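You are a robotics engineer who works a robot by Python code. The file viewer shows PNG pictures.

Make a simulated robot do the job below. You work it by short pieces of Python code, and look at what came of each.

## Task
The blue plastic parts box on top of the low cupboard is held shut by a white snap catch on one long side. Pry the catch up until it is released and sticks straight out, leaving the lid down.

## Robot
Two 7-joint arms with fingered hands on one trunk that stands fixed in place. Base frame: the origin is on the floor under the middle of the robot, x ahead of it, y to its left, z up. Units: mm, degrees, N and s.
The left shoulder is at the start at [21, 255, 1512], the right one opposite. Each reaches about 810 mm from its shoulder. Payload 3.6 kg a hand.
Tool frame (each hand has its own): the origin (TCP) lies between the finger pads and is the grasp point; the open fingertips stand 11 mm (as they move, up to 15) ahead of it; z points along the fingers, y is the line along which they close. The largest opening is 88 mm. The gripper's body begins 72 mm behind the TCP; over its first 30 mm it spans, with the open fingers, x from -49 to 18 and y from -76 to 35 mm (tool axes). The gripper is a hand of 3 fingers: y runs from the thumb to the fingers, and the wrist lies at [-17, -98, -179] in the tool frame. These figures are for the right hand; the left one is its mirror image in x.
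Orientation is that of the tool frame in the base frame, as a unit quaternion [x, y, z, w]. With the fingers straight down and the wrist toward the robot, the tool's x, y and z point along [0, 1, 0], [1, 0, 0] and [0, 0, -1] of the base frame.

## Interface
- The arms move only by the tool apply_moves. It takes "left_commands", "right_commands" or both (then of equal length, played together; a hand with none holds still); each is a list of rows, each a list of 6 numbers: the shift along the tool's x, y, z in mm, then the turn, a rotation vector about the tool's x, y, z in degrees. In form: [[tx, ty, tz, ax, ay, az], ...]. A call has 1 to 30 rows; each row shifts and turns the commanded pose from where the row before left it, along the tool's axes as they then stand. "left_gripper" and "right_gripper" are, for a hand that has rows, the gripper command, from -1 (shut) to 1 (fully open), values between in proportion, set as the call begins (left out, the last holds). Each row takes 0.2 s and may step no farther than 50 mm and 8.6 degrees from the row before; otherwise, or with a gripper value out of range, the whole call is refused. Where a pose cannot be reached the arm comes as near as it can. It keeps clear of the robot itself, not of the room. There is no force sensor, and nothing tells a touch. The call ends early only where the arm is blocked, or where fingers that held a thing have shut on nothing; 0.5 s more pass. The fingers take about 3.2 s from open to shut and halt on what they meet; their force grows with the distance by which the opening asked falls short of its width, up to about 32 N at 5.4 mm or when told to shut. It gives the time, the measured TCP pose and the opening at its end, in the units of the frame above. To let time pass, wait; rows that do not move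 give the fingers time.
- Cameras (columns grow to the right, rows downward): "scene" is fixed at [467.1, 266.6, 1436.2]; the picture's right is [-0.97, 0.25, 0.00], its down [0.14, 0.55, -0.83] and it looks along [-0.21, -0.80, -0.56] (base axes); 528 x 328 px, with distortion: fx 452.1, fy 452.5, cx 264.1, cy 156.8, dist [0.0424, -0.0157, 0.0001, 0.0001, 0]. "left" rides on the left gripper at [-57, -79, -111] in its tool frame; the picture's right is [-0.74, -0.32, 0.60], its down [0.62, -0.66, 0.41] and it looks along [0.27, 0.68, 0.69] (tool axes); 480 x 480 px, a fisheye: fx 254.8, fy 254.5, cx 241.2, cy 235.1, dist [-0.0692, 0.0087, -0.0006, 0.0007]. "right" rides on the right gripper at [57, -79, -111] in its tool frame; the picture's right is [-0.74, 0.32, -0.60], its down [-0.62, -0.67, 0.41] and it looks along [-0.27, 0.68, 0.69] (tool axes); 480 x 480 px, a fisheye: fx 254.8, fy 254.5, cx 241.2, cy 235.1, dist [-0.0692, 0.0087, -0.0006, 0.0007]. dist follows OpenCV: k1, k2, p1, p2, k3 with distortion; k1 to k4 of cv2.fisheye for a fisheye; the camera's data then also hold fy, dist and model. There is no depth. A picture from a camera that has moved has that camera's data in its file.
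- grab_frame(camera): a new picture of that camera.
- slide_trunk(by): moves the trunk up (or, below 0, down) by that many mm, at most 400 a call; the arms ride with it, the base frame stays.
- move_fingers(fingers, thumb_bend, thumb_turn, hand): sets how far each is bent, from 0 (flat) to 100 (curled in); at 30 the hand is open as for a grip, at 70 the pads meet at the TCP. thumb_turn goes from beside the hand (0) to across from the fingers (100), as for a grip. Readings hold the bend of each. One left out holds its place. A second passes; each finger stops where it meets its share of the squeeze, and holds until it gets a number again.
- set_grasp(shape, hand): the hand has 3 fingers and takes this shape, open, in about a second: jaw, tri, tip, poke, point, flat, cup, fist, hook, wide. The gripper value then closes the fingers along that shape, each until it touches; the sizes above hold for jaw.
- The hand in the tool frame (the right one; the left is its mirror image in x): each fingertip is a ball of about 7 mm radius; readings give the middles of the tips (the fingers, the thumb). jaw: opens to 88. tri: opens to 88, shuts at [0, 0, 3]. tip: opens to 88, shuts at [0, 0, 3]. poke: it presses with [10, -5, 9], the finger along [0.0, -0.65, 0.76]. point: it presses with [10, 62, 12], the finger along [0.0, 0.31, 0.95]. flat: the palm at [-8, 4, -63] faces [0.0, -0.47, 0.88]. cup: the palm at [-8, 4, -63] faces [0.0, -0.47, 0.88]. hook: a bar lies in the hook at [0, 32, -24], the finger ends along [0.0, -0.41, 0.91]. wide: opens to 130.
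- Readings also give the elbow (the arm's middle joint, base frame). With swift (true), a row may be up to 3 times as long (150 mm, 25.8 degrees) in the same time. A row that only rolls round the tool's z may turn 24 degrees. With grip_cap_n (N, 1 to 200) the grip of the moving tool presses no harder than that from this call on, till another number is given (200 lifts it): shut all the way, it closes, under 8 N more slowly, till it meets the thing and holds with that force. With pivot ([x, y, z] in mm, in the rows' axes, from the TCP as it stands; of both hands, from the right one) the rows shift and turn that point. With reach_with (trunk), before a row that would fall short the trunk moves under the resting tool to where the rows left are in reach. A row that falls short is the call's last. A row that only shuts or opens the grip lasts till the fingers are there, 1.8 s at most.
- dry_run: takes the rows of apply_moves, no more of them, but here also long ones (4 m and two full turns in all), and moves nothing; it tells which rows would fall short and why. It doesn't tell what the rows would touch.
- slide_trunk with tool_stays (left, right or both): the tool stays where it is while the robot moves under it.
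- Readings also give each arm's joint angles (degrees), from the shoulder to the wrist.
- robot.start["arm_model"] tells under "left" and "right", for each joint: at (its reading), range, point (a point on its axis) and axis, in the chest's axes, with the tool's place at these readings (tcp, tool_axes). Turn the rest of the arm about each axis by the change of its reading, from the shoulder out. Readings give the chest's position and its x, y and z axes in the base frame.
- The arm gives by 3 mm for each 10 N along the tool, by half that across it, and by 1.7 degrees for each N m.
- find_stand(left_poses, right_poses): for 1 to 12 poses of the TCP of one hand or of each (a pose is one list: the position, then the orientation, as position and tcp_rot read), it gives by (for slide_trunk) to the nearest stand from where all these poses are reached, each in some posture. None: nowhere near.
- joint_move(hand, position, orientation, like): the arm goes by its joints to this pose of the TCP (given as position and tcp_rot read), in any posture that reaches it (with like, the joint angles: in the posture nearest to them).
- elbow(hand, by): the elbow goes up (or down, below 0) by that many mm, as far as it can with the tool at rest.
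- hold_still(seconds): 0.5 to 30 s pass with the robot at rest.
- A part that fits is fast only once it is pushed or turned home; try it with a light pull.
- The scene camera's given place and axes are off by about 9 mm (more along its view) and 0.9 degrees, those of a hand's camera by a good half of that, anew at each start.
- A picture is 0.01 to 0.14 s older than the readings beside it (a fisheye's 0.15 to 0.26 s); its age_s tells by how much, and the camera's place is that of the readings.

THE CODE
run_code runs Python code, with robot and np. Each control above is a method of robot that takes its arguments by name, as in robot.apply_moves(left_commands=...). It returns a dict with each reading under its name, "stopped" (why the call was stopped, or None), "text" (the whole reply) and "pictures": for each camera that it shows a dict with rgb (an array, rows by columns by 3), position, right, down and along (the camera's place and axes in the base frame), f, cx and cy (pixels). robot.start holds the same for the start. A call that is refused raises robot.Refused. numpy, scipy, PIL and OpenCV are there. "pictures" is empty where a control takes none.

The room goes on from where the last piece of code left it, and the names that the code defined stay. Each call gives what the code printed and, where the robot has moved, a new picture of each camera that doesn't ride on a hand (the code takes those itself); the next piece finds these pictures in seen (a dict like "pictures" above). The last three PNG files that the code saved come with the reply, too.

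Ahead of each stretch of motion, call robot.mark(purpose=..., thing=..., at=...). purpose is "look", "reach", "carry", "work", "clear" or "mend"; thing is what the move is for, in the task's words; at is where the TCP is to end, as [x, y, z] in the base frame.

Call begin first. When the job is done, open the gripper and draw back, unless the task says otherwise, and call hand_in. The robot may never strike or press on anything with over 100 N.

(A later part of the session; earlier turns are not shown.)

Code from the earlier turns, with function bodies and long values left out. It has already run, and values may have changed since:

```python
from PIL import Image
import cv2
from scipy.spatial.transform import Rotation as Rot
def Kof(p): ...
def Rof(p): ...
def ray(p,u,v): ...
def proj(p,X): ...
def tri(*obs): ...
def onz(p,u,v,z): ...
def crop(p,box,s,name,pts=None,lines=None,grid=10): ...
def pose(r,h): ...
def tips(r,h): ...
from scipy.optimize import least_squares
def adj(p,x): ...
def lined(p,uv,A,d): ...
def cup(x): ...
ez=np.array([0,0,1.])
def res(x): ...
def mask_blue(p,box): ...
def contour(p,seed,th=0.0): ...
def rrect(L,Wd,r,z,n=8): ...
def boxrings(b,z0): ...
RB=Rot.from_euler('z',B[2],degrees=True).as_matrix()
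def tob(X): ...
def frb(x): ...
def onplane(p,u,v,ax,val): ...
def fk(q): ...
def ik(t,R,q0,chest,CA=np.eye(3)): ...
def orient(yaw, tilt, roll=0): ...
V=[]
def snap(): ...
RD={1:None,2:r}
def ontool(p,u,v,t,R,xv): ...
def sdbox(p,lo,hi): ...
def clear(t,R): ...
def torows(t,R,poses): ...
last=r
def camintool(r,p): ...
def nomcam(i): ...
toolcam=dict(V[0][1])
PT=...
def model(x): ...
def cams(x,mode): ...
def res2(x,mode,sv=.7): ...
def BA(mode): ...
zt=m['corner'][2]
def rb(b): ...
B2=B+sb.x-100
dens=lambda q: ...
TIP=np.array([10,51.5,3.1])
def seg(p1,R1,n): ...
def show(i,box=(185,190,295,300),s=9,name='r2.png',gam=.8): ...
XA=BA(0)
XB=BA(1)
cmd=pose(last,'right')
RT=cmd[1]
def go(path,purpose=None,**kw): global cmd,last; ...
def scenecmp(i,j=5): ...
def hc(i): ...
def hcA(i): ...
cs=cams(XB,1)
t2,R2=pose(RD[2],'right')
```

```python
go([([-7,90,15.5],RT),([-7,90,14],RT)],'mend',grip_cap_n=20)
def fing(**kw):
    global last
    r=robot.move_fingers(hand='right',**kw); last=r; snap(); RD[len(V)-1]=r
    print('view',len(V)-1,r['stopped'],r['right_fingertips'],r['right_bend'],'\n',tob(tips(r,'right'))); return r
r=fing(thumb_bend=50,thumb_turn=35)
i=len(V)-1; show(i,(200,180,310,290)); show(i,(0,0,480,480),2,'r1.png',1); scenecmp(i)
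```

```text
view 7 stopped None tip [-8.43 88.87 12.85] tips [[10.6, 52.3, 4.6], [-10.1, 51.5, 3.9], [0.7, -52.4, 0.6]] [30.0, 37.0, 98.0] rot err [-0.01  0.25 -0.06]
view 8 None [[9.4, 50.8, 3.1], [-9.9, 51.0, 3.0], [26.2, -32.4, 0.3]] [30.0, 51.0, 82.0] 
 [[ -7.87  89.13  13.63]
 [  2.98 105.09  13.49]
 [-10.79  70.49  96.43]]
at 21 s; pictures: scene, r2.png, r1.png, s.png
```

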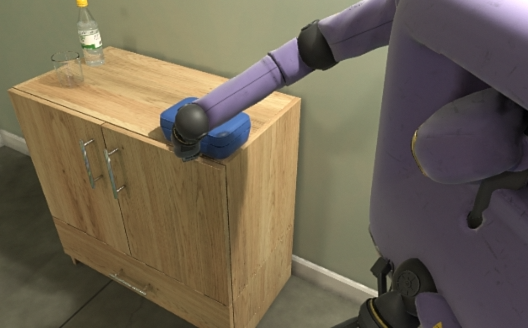

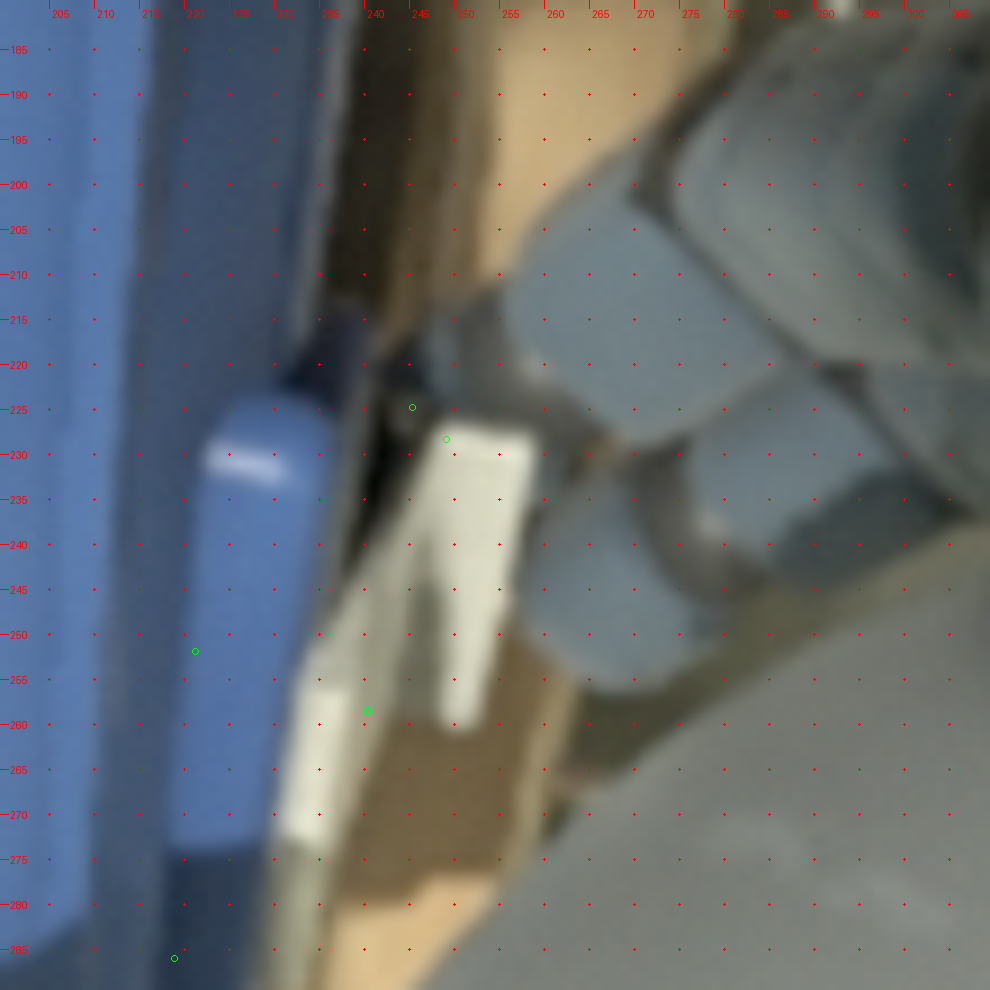

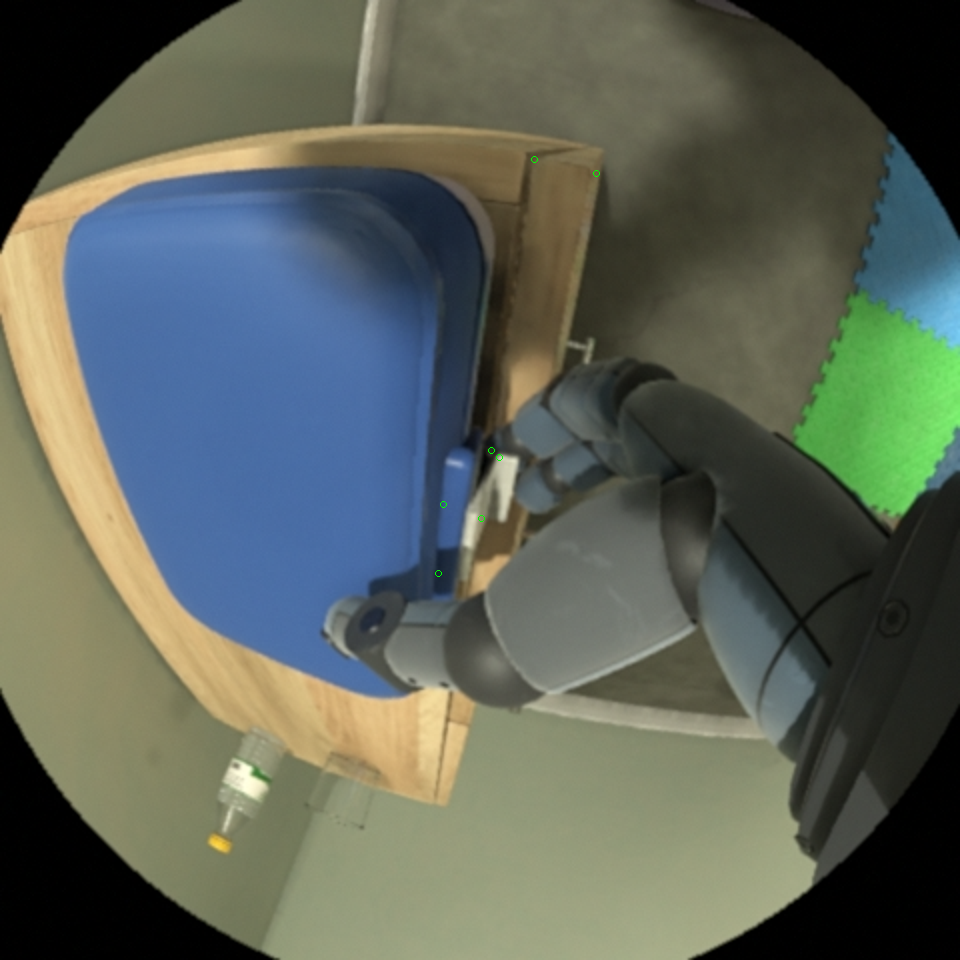

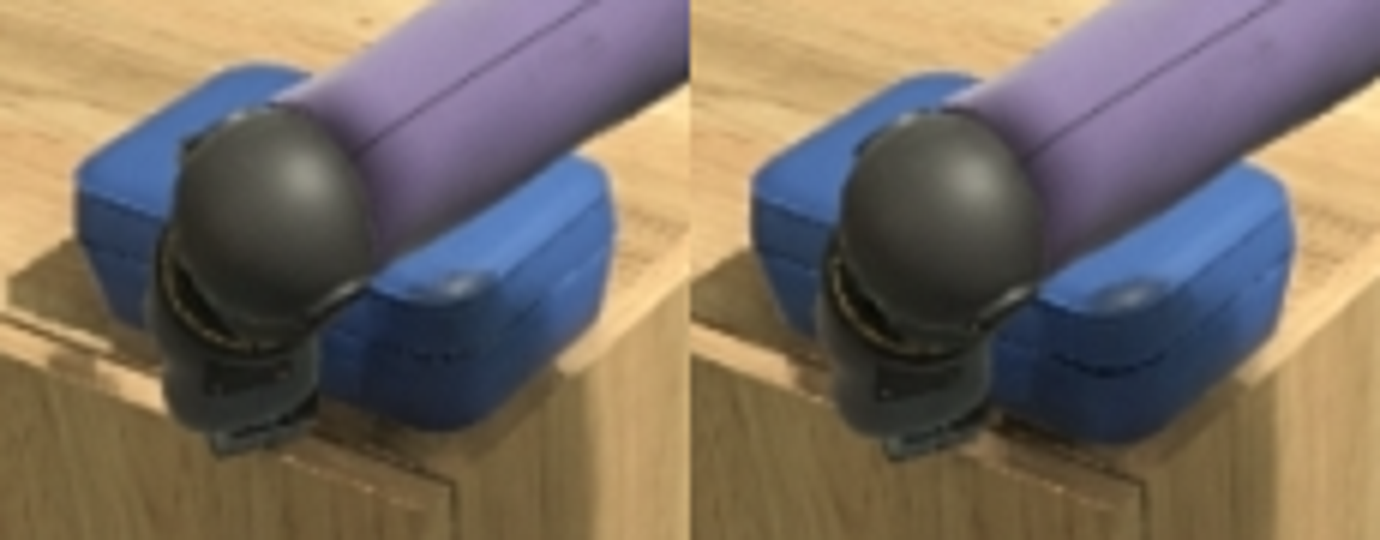

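```python
snap(); RD[len(V)-1]=last
i=len(V)-1; show(i,(0,0,480,480),2,'r1.png',1)
tc=adj(toolcam,XB[6:12]); print(proj(tc,[[26.2,-32.4,.3],[35,-30,-3],[45,-30,-6],[35,-12,-3],[26,-12,0]]))
print(robot.dry_run(right_commands=[[0,0,0,0,0,0]])['text'])
```

```text
[[178.71 314.51]
 [168.88 299.56]
 [154.12 285.95]
 [184.62 271.99]
 [195.59 283.55]]
every row is in reach
right fingertips at the last pose, as now bent (base frame): [[412.0, -656.0, 812.0], [431.0, -653.0, 812.0], [350.0, -648.0, 889.0]]
at 24 s; pictures: scene, r1.png
```

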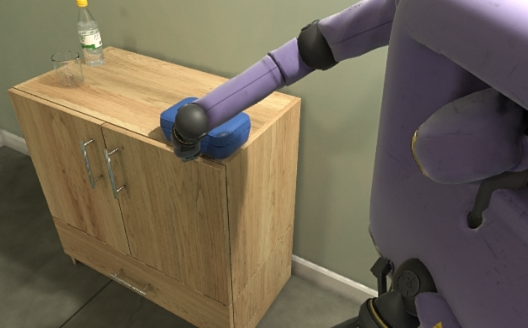

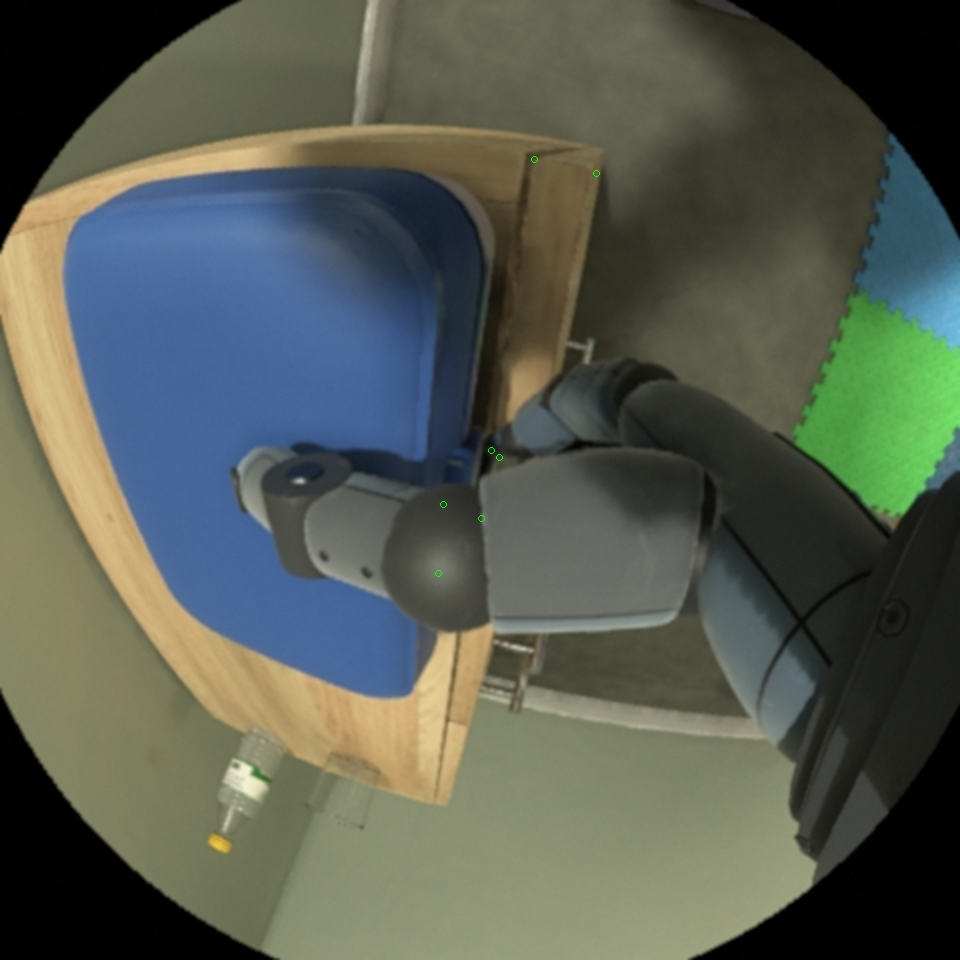

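```python
robot.mark(purpose='work',thing='lid of the blue parts box',at=cmd[0].round(1).tolist())
r=fing(thumb_bend=72)
print(r['right_position'])
```

```text
view 10 None [[9.6, 53.2, 2.8], [-9.1, 52.7, 3.5], [65.8, -11.7, -20.4]] [29.0, 67.0, 31.0] 
 [[ -7.55  89.47  13.65]
 [  3.74 104.4   13.8 ]
 [-50.88  52.22  81.79]]
[422.2, -658.4, 865.2]
at 25 s; pictures: scene
```

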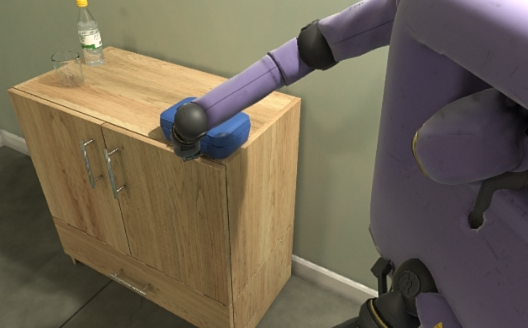

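```python
import re,json
def tipsnow():
    tx=robot.dry_run(right_commands=[[0,0,0,0,0,0]])['text']; return tob(json.loads(re.search(r'\[\[.*\]\]',tx).group(0)))
print(tipsnow())
snap(); RD[len(V)-1]=last
i=len(V)-1; show(i,(110,170,310,290),6); show(i,(0,0,480,480),2,'r1.png',1); scenecmp(i,8)
```

```text
[[ -7.09  90.03  11.42]
 [  3.62 106.22  11.42]
 [-51.89  52.85  79.42]]
at 25 s; pictures: scene, r2.png, r1.png, s.png
```

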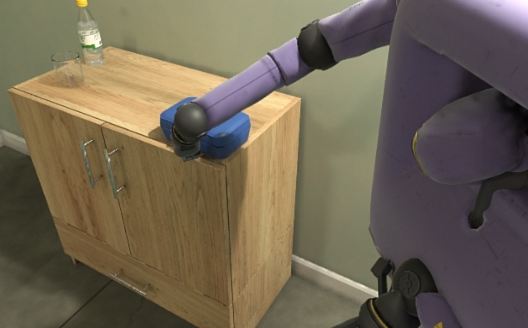

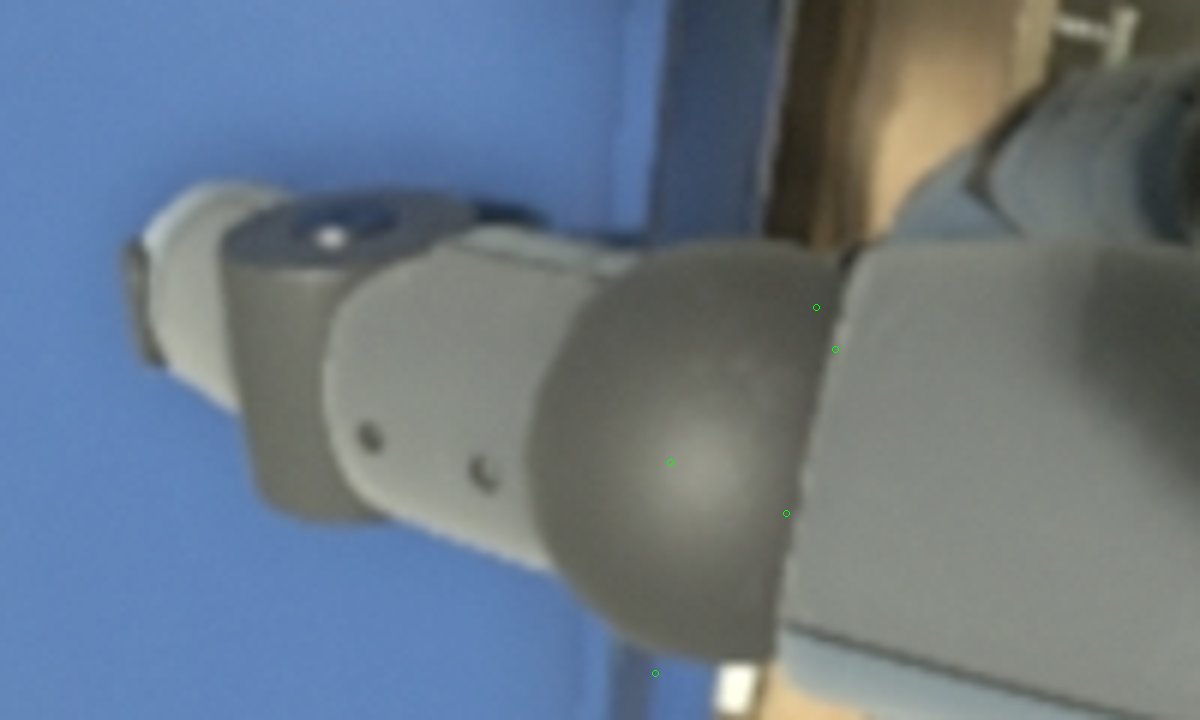

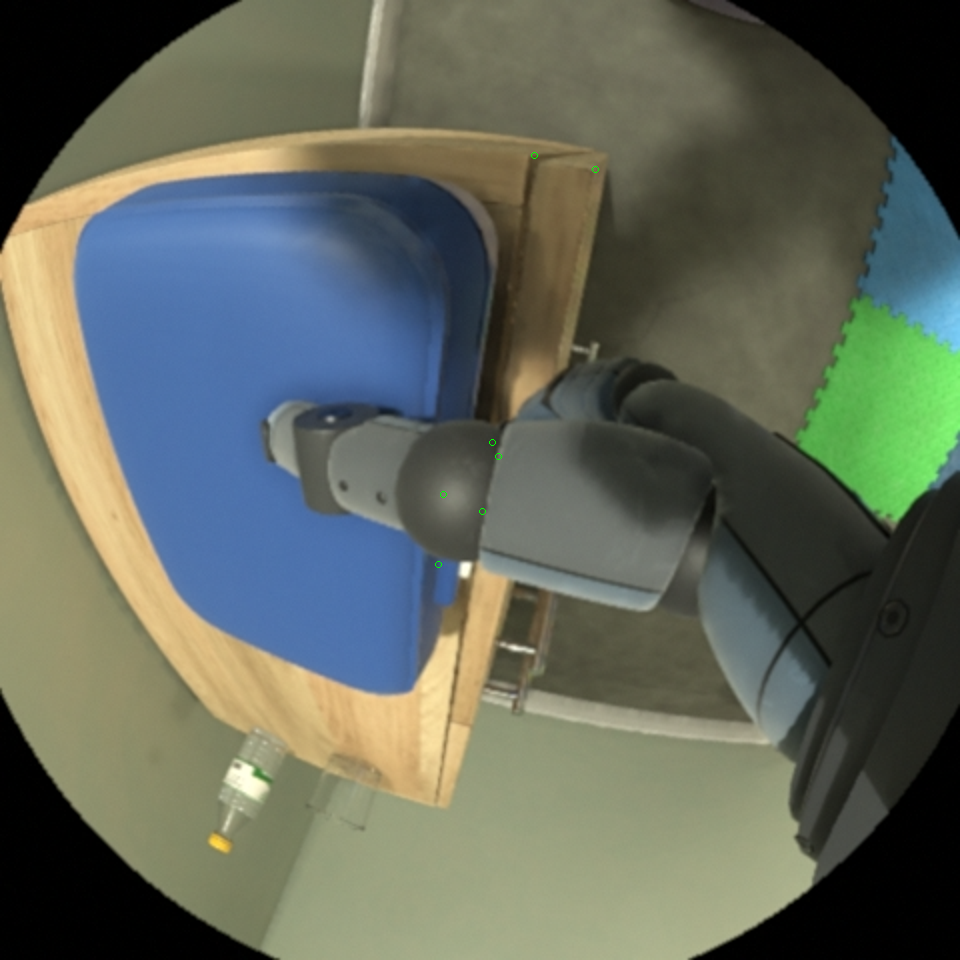

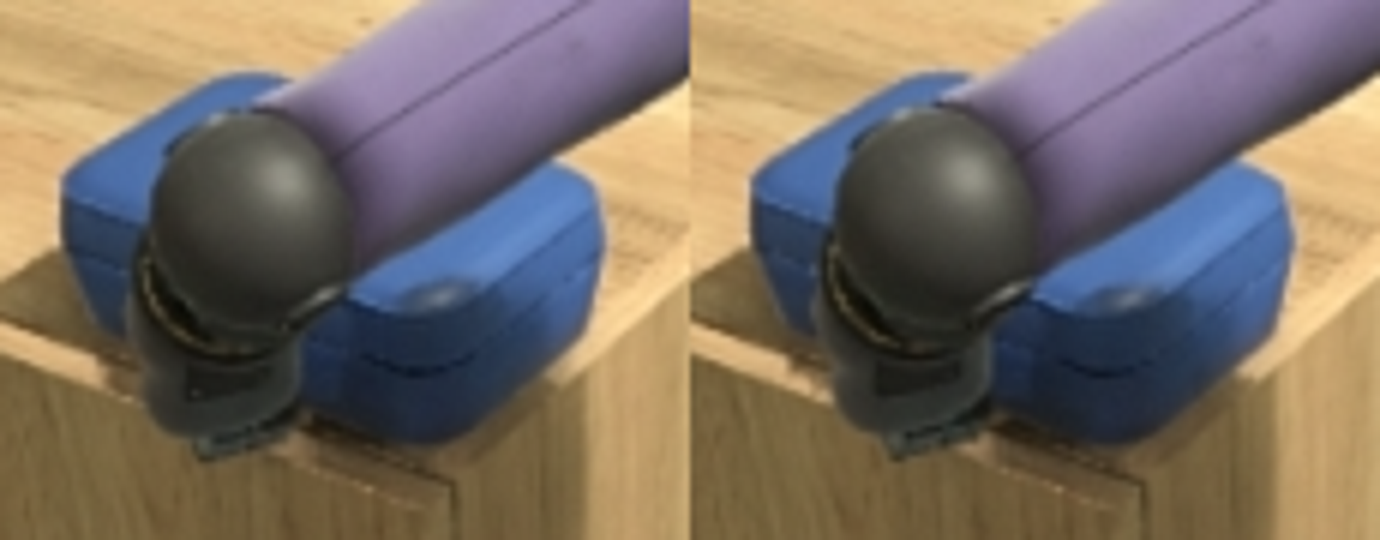

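```python
tip0=tob(cmd[0]+cmd[1]@TIP); piv=np.array([-51,53,71.]); Rp=cmd[1]
path=[]
for a in [1,2.7,4.6,6.5,8.4,10.3,12,13]:
    Q=Rot.from_euler('x',a,degrees=True).as_matrix(); path.append((piv+Q@(tip0-piv),RB@Q@RB.T@Rp))
print(path[-1][0])
r=go(path,'work'); print(tob(tips(r,'right')))
i=len(V)-1; show(i,(190,170,330,320),6); show(i,(0,0,480,480),2,'r1.png',1); scenecmp(i,11)
```

```text
[ -7.   101.87  23.78]
view 12 stopped None tip [ -8.33 101.52  22.1 ] tips [[9.7, 54.9, 3.1], [-10.7, 54.6, 3.0], [63.1, -14.9, -19.5]] [28.0, 36.0, 24.0] rot err [-0.44  0.65 -0.81]
[[ -8.57 102.75  18.92]
 [  3.12 119.03  22.73]
 [-49.11  51.63  82.  ]]
at 27 s; pictures: scene, r2.png, r1.png, s.png
```

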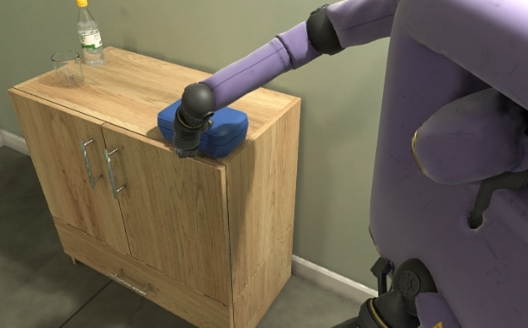

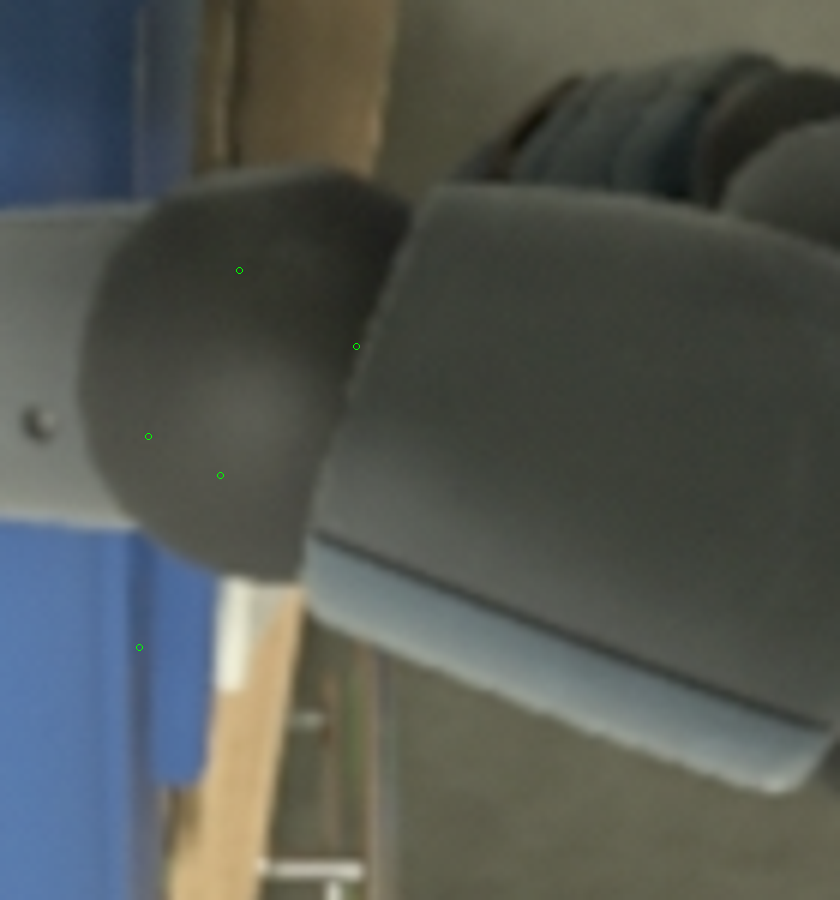

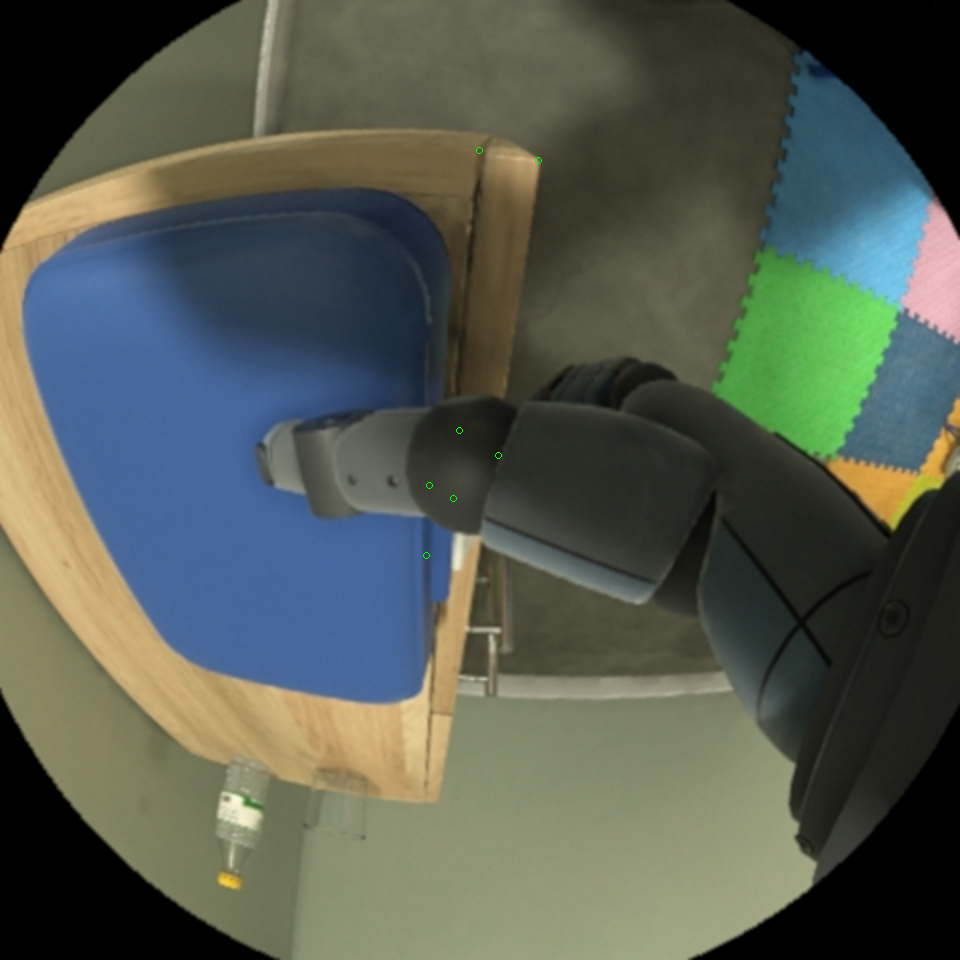

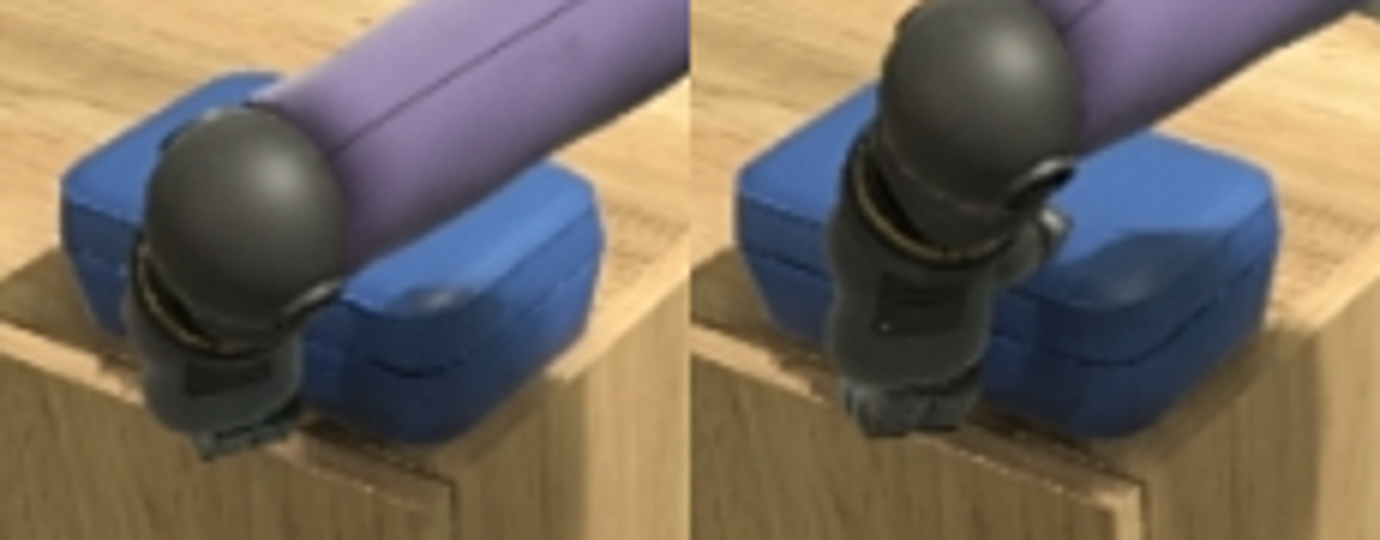

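```python
snap(); RD[len(V)-1]=last
i=len(V)-1; print(i,tipsnow())
rings0=[tob(q) for q in boxrings(B2,zt)]
def bpose(x,Pb): return Rot.from_rotvec(np.radians(x[3:6])).apply(Pb)+x[:3]
def sil(p,A,obs):
    d=A.mean(0)-p['position']; d/=np.linalg.norm(d); a=np.cross(d,ez); a/=np.linalg.norm(a); M=np.array([a,np.cross(d,a),d])
    pr=lambda D:(lambda q:(q[:,:2]/q[:,2:]*p['f']).astype(np.float32))(np.atleast_2d(D)@M.T)
    h=cv2.convexHull(pr(A-p['position']))
    return [cv2.pointPolygonTest(h,tuple(map(float,q)),True) for q in pr(obs)]
def edgepts(p,seed,step):
    a=p['rgb'].astype(float); mm=(a[...,2]-a[...,0])/(a.sum(-1)+1)
    s=4; M=cv2.resize(mm,None,fx=s,fy=s,interpolation=cv2.INTER_CUBIC)
    cs_,_=cv2.findContours((M>0.0).astype(np.uint8),cv2.RETR_LIST,cv2.CHAIN_APPROX_NONE)
    mx=cv2.dilate(M,np.ones((17,17))); mn=cv2.erode(M,np.ones((17,17)))
    pts=np.vstack([q[::step,0] for q in cs_ if len(q)>150]); k=(mx[pts[:,1],pts[:,0]]>.16)&(mn[pts[:,1],pts[:,0]]<-.13)
    pts=(pts[k]+.5)/s-.5
    return pts[(pts[:,0]>seed[0])&(pts[:,0]<seed[2])&(pts[:,1]>seed[1])&(pts[:,1]<seed[3])]
def fitbox(i,x0=np.zeros(6),draw=True):
    h=hc(i); s=adj(V[i][2],XB[:6]); A0=np.vstack(rings0)
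    oh=np.array([ray(h,*uv)[1] for uv in edgepts(h,(0,0,300,480),24)]); os_=np.array([ray(s,*uv)[1] for uv in edgepts(s,(140,80,262,170),10)])
    f=lambda x:np.array(sil(h,frb(bpose(x-100,A0)),oh)+sil(s,frb(bpose(x-100,A0)),os_))
    so_=least_squares(f,x0+100,diff_step=1e-3,loss='soft_l1'); x=so_.x-100
    print(i,'box',x,round(so_.cost,1),len(oh),len(os_),'hinge',bpose(x,[-2,79.4,50.5]))
    if draw: crop(h,(0,50,330,420),3,'r1.png',lines=[frb(bpose(x,dens(q))) for q in rings0],grid=0)
    return x
for k in (4,5,6,8,11): fitbox(k,draw=False)
xb=fitbox(i)
def catchlines(xb,th,H=(79.4,50.5)):
    prof=np.array([(1.5,2),(1.5,-28),(7.5,-28),(7.5,-30.5),(-4.5,-30.5)]); a=np.radians(th); R=np.array([[np.cos(a),-np.sin(a)],[np.sin(a),np.cos(a)]]); q=prof@R.T+H
    L=[np.c_[np.full(len(q),u),q] for u in (-18,13.9)]+[np.array([[-18,*q[k]],[13.9,*q[k]]]) for k in (0,2)]
    return [frb(bpose(xb,l)) for l in L]
crop(hc(i),(205,235,265,310),12,'r2.png',lines=sum([catchlines(xb,t)[1:2] for t in (0,15,30)],[]),grid=5)
crop(hc(i),(205,235,265,310),12,'s.png',grid=5)
```

```text
13 [[ -7.72 102.05  19.42]
 [  4.41 118.23  23.42]
 [-48.37  50.7   81.42]]
4 box [-49.08  -9.05  89.4    7.36 -36.87  26.28] 18740.9 675 50 hinge [-113.98   48.18  126.42]
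5 box [-52.66 -13.47  87.46  29.91  -7.89  32.07] 20573.1 656 47 hinge [-96.41  17.25 164.92]
6 box [-66.4  -18.65 155.7  184.13   7.73  62.13] 19057.4 645 53 hinge [-26.2  -82.05  98.92]
8 box [-46.06  38.2  123.9  104.24 -32.9   42.28] 30160.1 718 47 hinge [-90.81 -36.29 160.05]
11 box [-77.99 -16.82 145.21 168.1   51.57  57.66] 21093.3 691 46 hinge [ -9.69 -71.77 110.93]
13 box [-19.7    2.11  83.21  32.17 -35.88   3.54] 18615.2 695 48 hinge [-66.    43.77 153.77]
at 27 s; pictures: scene, r1.png, r2.png, s.png
```

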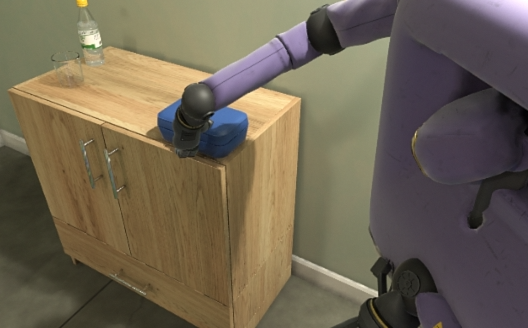

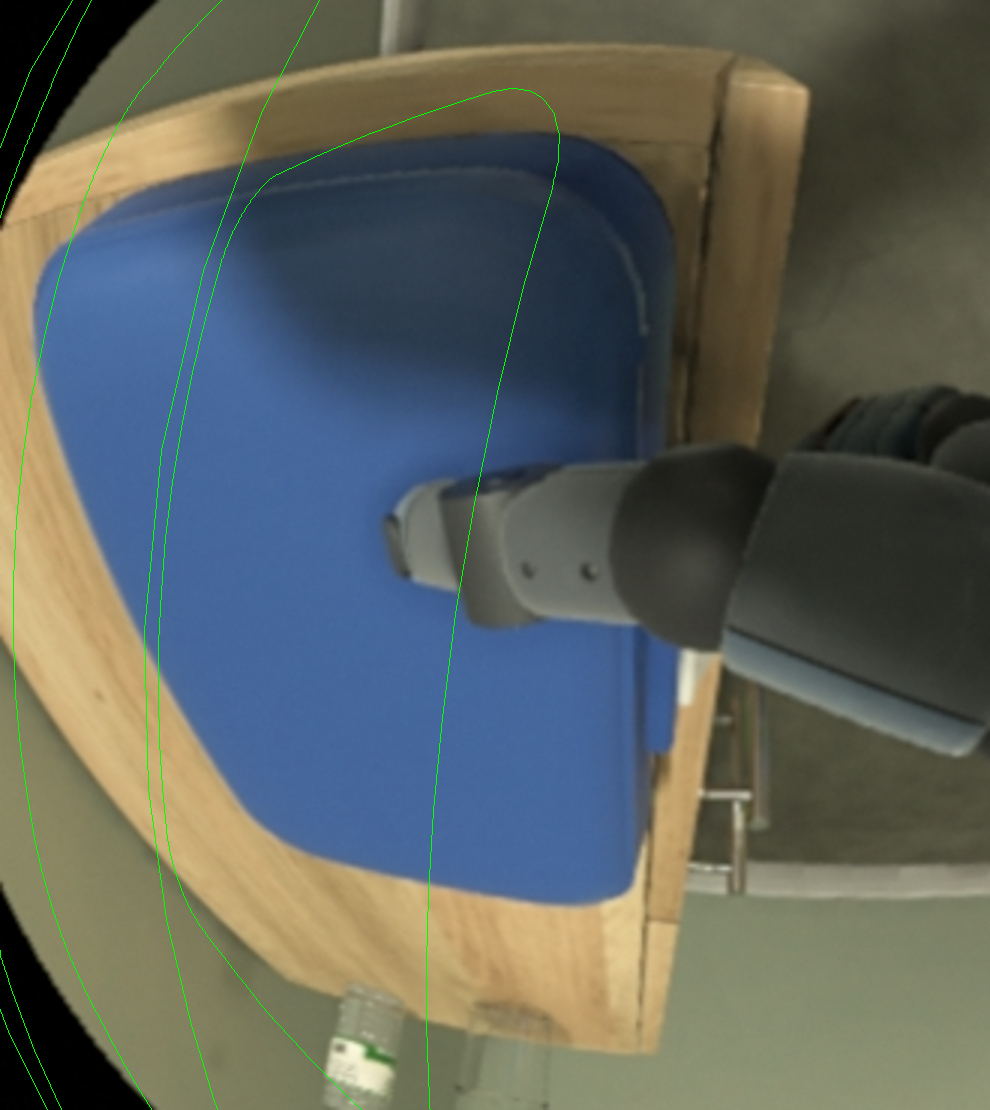

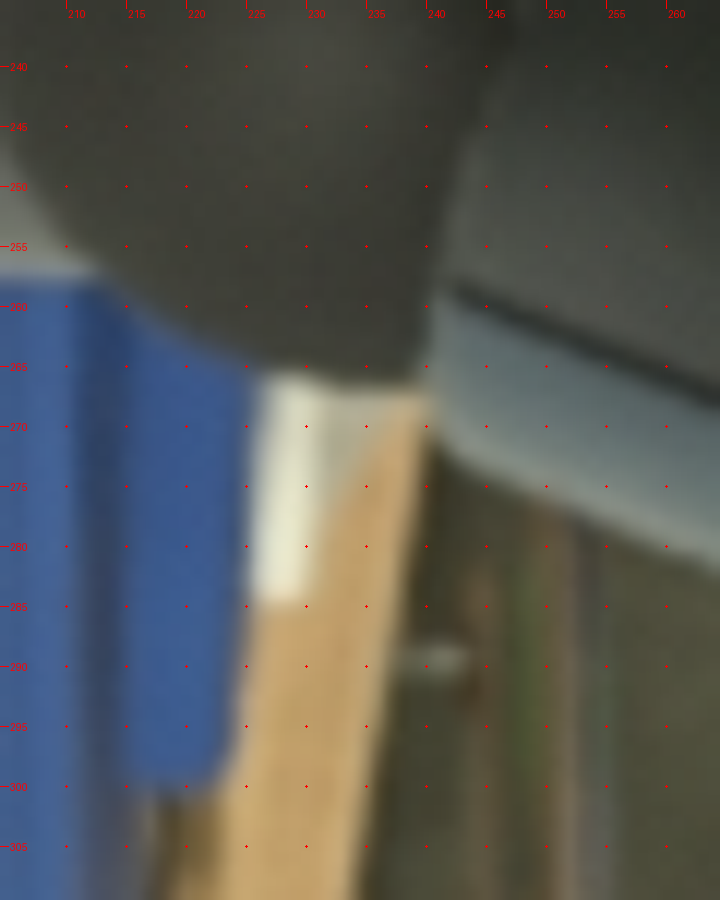

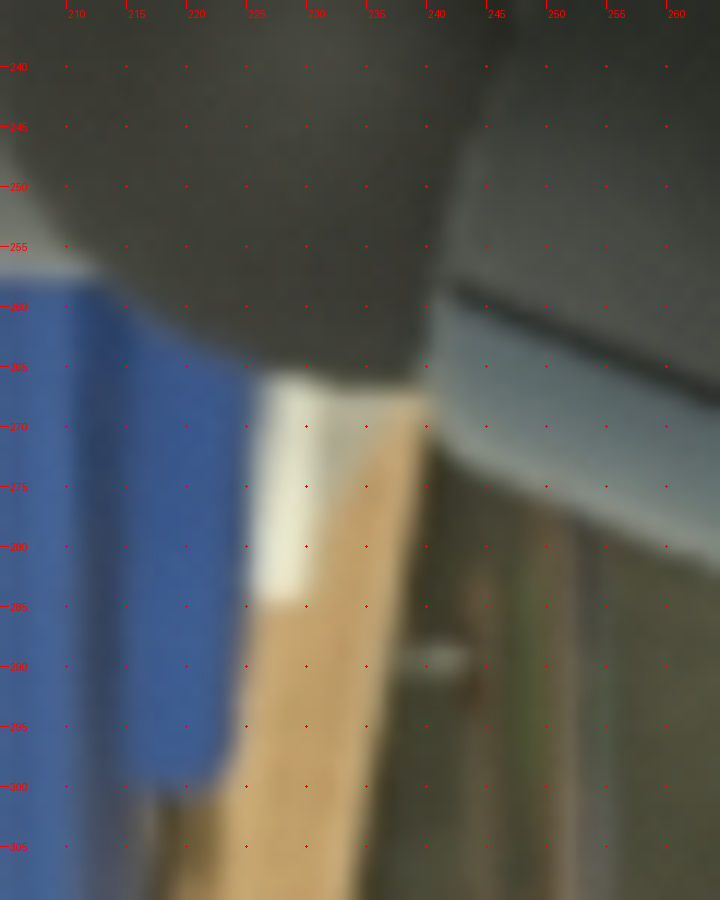

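```python
def edgepts(p,seed,step):
    a=p['rgb'].astype(float); mm=(a[...,2]-a[...,0])/(a.sum(-1)+1); mm[a.sum(-1)<70]=-.01
    s=4; M=cv2.resize(mm,None,fx=s,fy=s,interpolation=cv2.INTER_CUBIC)
    cs_,_=cv2.findContours((M>0.0).astype(np.uint8),cv2.RETR_LIST,cv2.CHAIN_APPROX_NONE)
    mx=cv2.dilate(M,np.ones((17,17))); mn=cv2.erode(M,np.ones((17,17)))
    pts=np.vstack([q[::step,0] for q in cs_ if len(q)>250]); k=(mx[pts[:,1],pts[:,0]]>.16)&(mn[pts[:,1],pts[:,0]]<-.13)
    pts=(pts[k]+.5)/s-.5
    return pts[(pts[:,0]>seed[0])&(pts[:,0]<seed[2])&(pts[:,1]>seed[1])&(pts[:,1]<seed[3])]
for k in (4,5,6,8,11): fitbox(k,draw=False)
xb=fitbox(i)
crop(hc(i),(205,235,265,310),12,'r2.png',lines=sum([catchlines(xb,t)[1:2] for t in (0,15,30)],[]),grid=5)
```

```text
4 box [ 1.2  -1.33  0.58 -0.09 -0.21  0.22] 46.6 59 50 hinge [-1.29 78.15 50.94]
5 box [ 0.61 -1.29  1.8  -0.52  0.08 -0.  ] 49.0 71 47 hinge [-1.32 78.57 51.58]
6 box [-0.55  8.07  2.35  1.01 -0.05 -0.99] 69.1 71 53 hinge [-1.23 86.59 54.24]
8 box [-1.87  8.36  1.09 -0.18  0.16 -1.2 ] 52.9 68 50 hinge [-2.07 87.94 51.34]
11 box [ 1.08  8.19  0.45 -0.46  0.11 -1.29] 60.1 74 46 hinge [ 0.97 88.01 50.31]
13 box [ 5.75 11.42  1.08  0.14  0.07  0.65] 79.0 66 46 hinge [ 2.91 90.66 51.79]
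at 27 s; pictures: r1.png, r2.png
```

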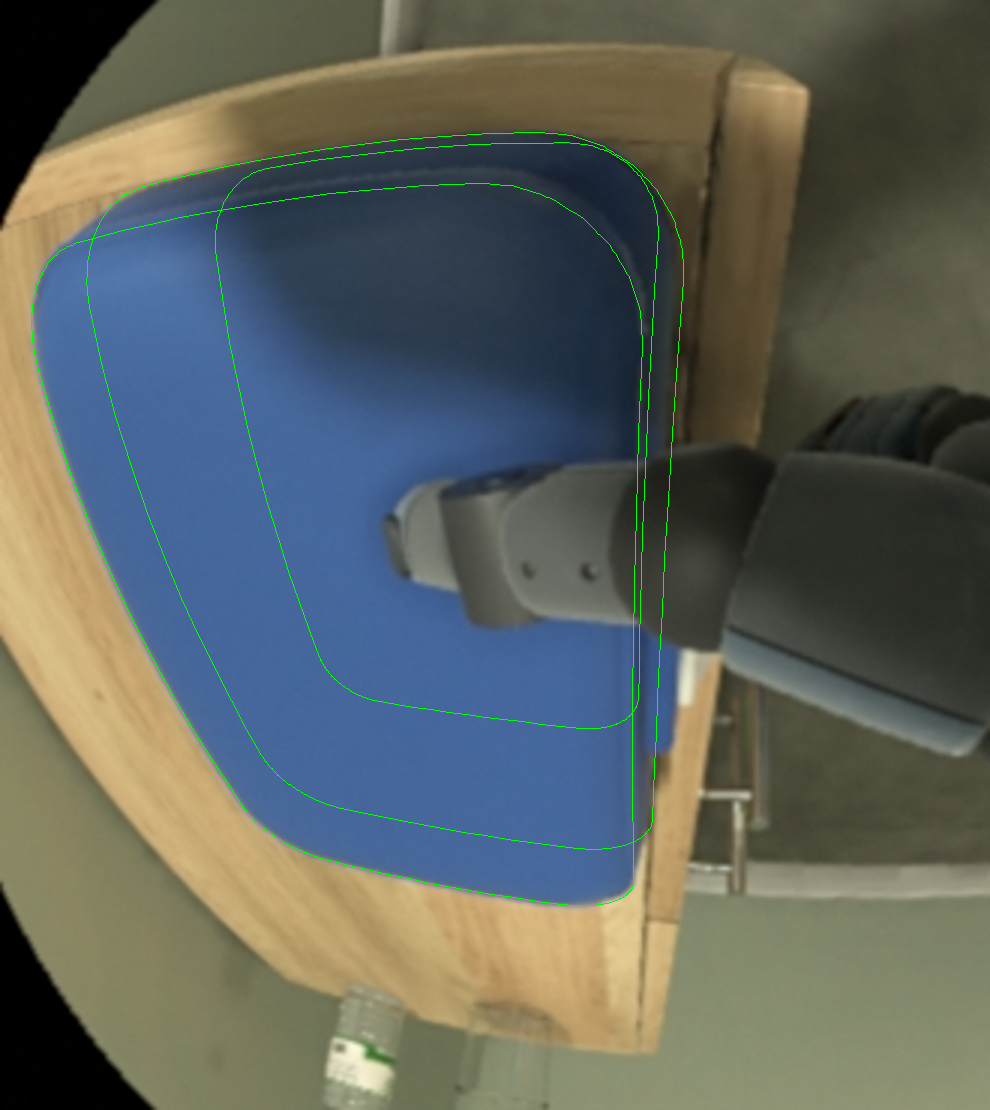

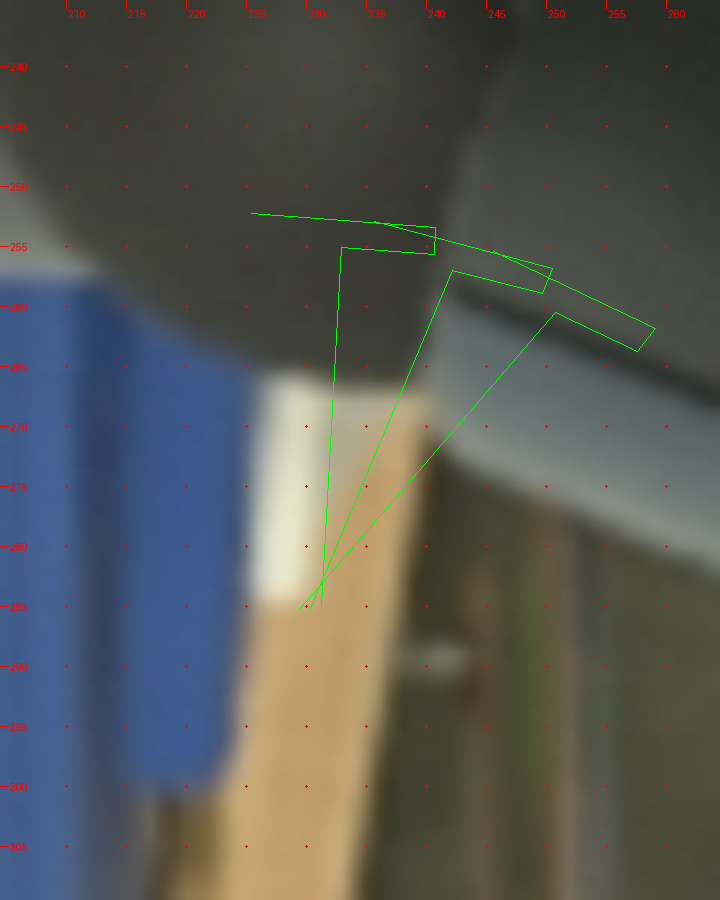

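```python
tip0=tob(cmd[0]+cmd[1]@TIP); piv=np.array([-51,75,77.]); Rp=cmd[1]
path=[]
for a in [1.2,3.2,5.2,7,8]:
    Q=Rot.from_euler('x',a,degrees=True).as_matrix(); path.append((piv+Q@(tip0-piv),RB@Q@RB.T@Rp))
print(path[-1][0])
r=go(path,'work'); print(tob(tips(r,'right')))
i=len(V)-1; xb=fitbox(i,xb); scenecmp(i,13)
crop(hc(i),(195,235,275,310),12,'r2.png',lines=sum([catchlines(xb,t)[1:2] for t in (15,30,45)],[]),grid=5)
```

```text
[ -7.   109.02  28.04]
view 14 stopped None tip [ -8.88 108.02  27.94] tips [[9.7, 54.9, 3.1], [-10.7, 54.6, 3.0], [64.2, -15.9, -18.9]] [28.0, 36.0, 24.0] rot err [-0.36  0.55 -0.63]
[[ -9.1  109.69  24.96]
 [  2.56 125.27  31.07]
 [-49.85  48.61  80.44]]
14 box [ 1.72  7.1   0.77 -0.18  1.02 -1.8 ] 51.4 53 46 hinge [ 3.11 86.67 51.03]
at 28 s; pictures: scene, r1.png, s.png, r2.png
```

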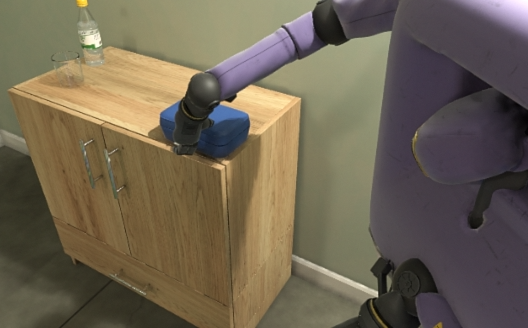

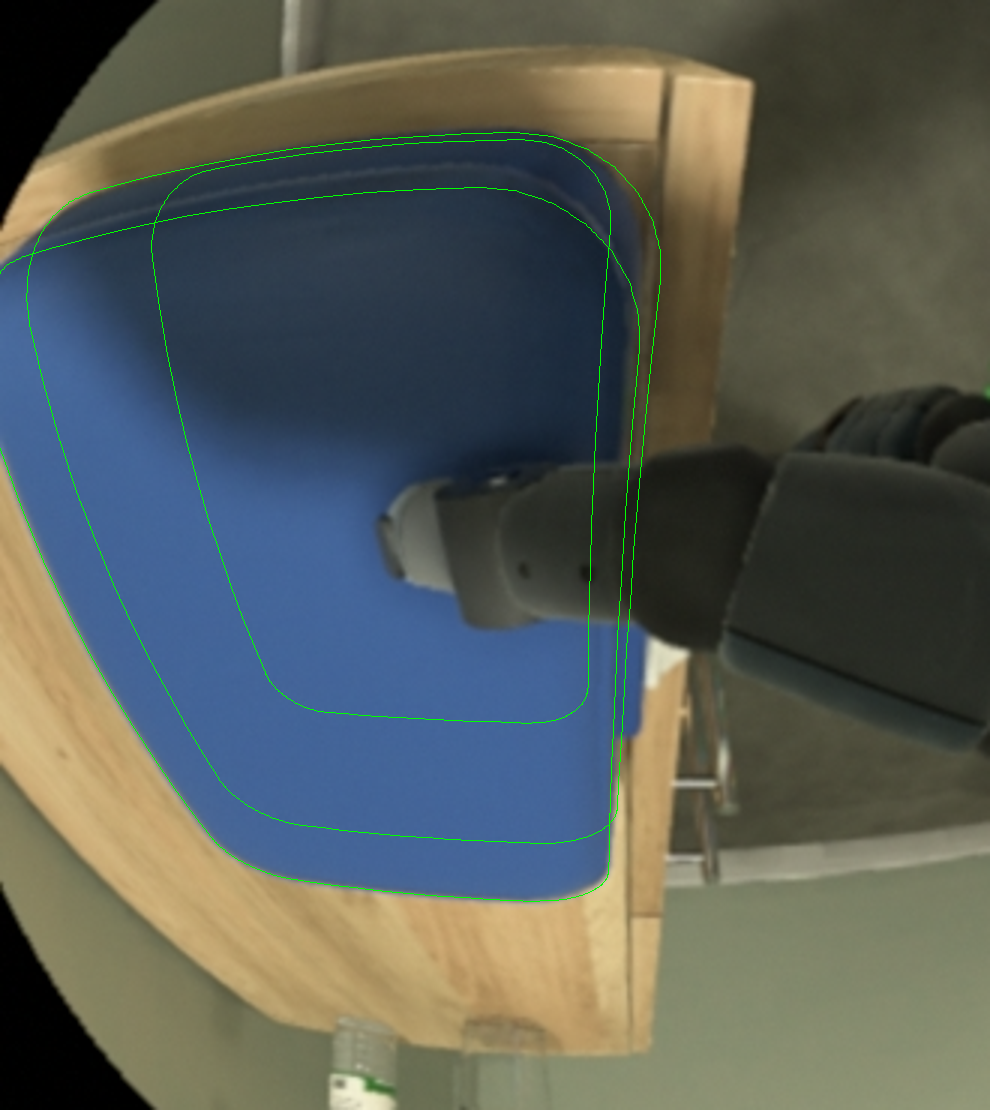

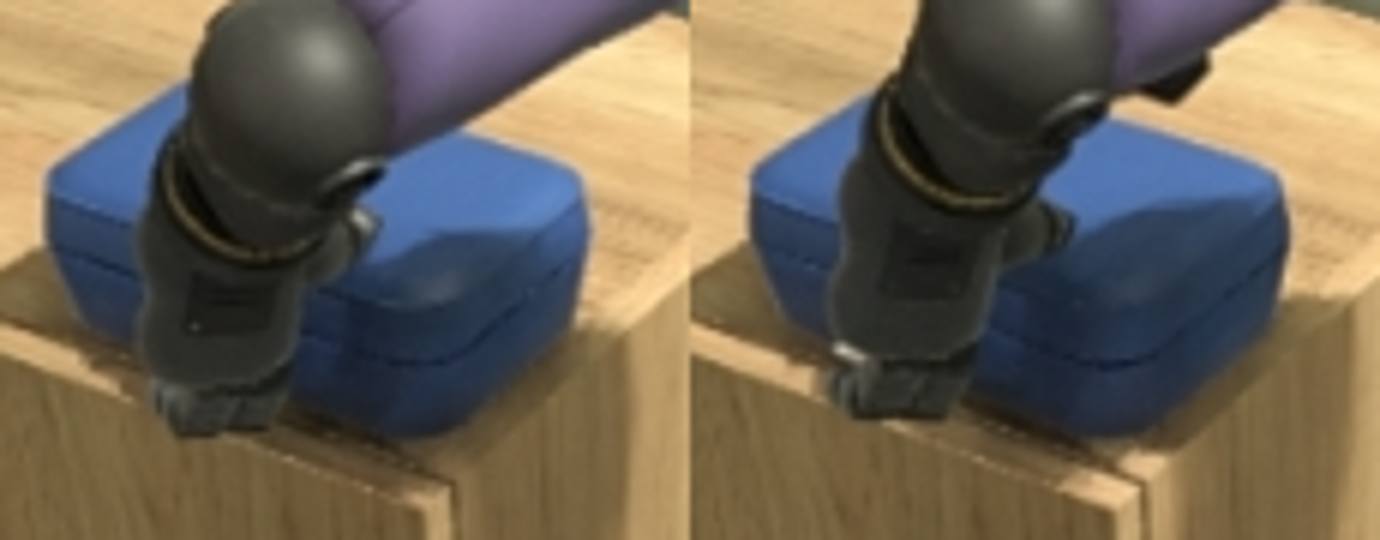

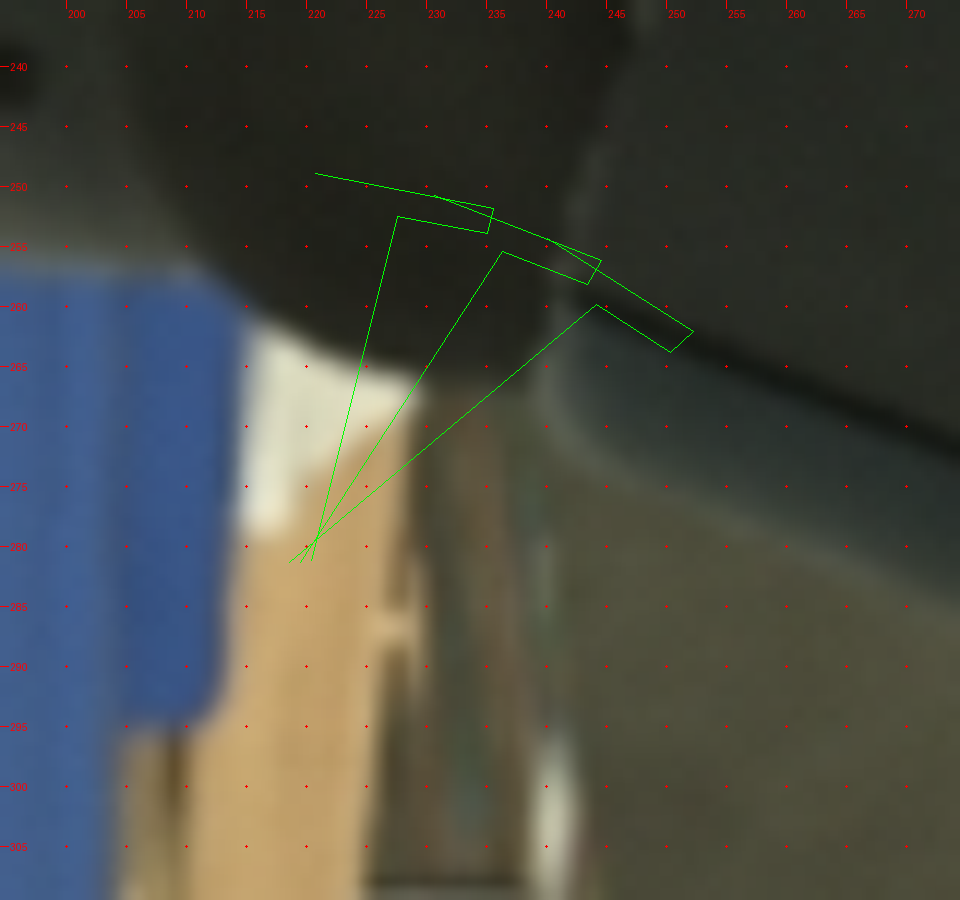

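```python
robot.mark(purpose='work',thing='white snap catch',at=cmd[0].round(1).tolist())
r=fing(thumb_bend=40)
i=len(V)-1; show(i,(0,0,480,480),2,'r2.png',1)
r=fing(thumb_turn=97)
```

```text
view 15 None [[10.1, 50.5, 4.2], [-9.6, 49.7, 4.5], [68.8, -23.3, -26.4]] [31.0, 40.0, 21.0] 
 [[ -6.26 107.69  27.51]
 [  5.37 122.25  33.94]
 [-56.49  45.79  86.45]]
view 16 None [[10.1, 50.5, 4.2], [-9.6, 49.7, 4.5], [66.5, -24.9, -22.7]] [31.0, 41.0, 24.0] 
 [[ -6.07 107.5   27.59]
 [  5.51 122.1   34.03]
 [-51.73  44.8   87.37]]
at 31 s; pictures: scene, r2.png
```

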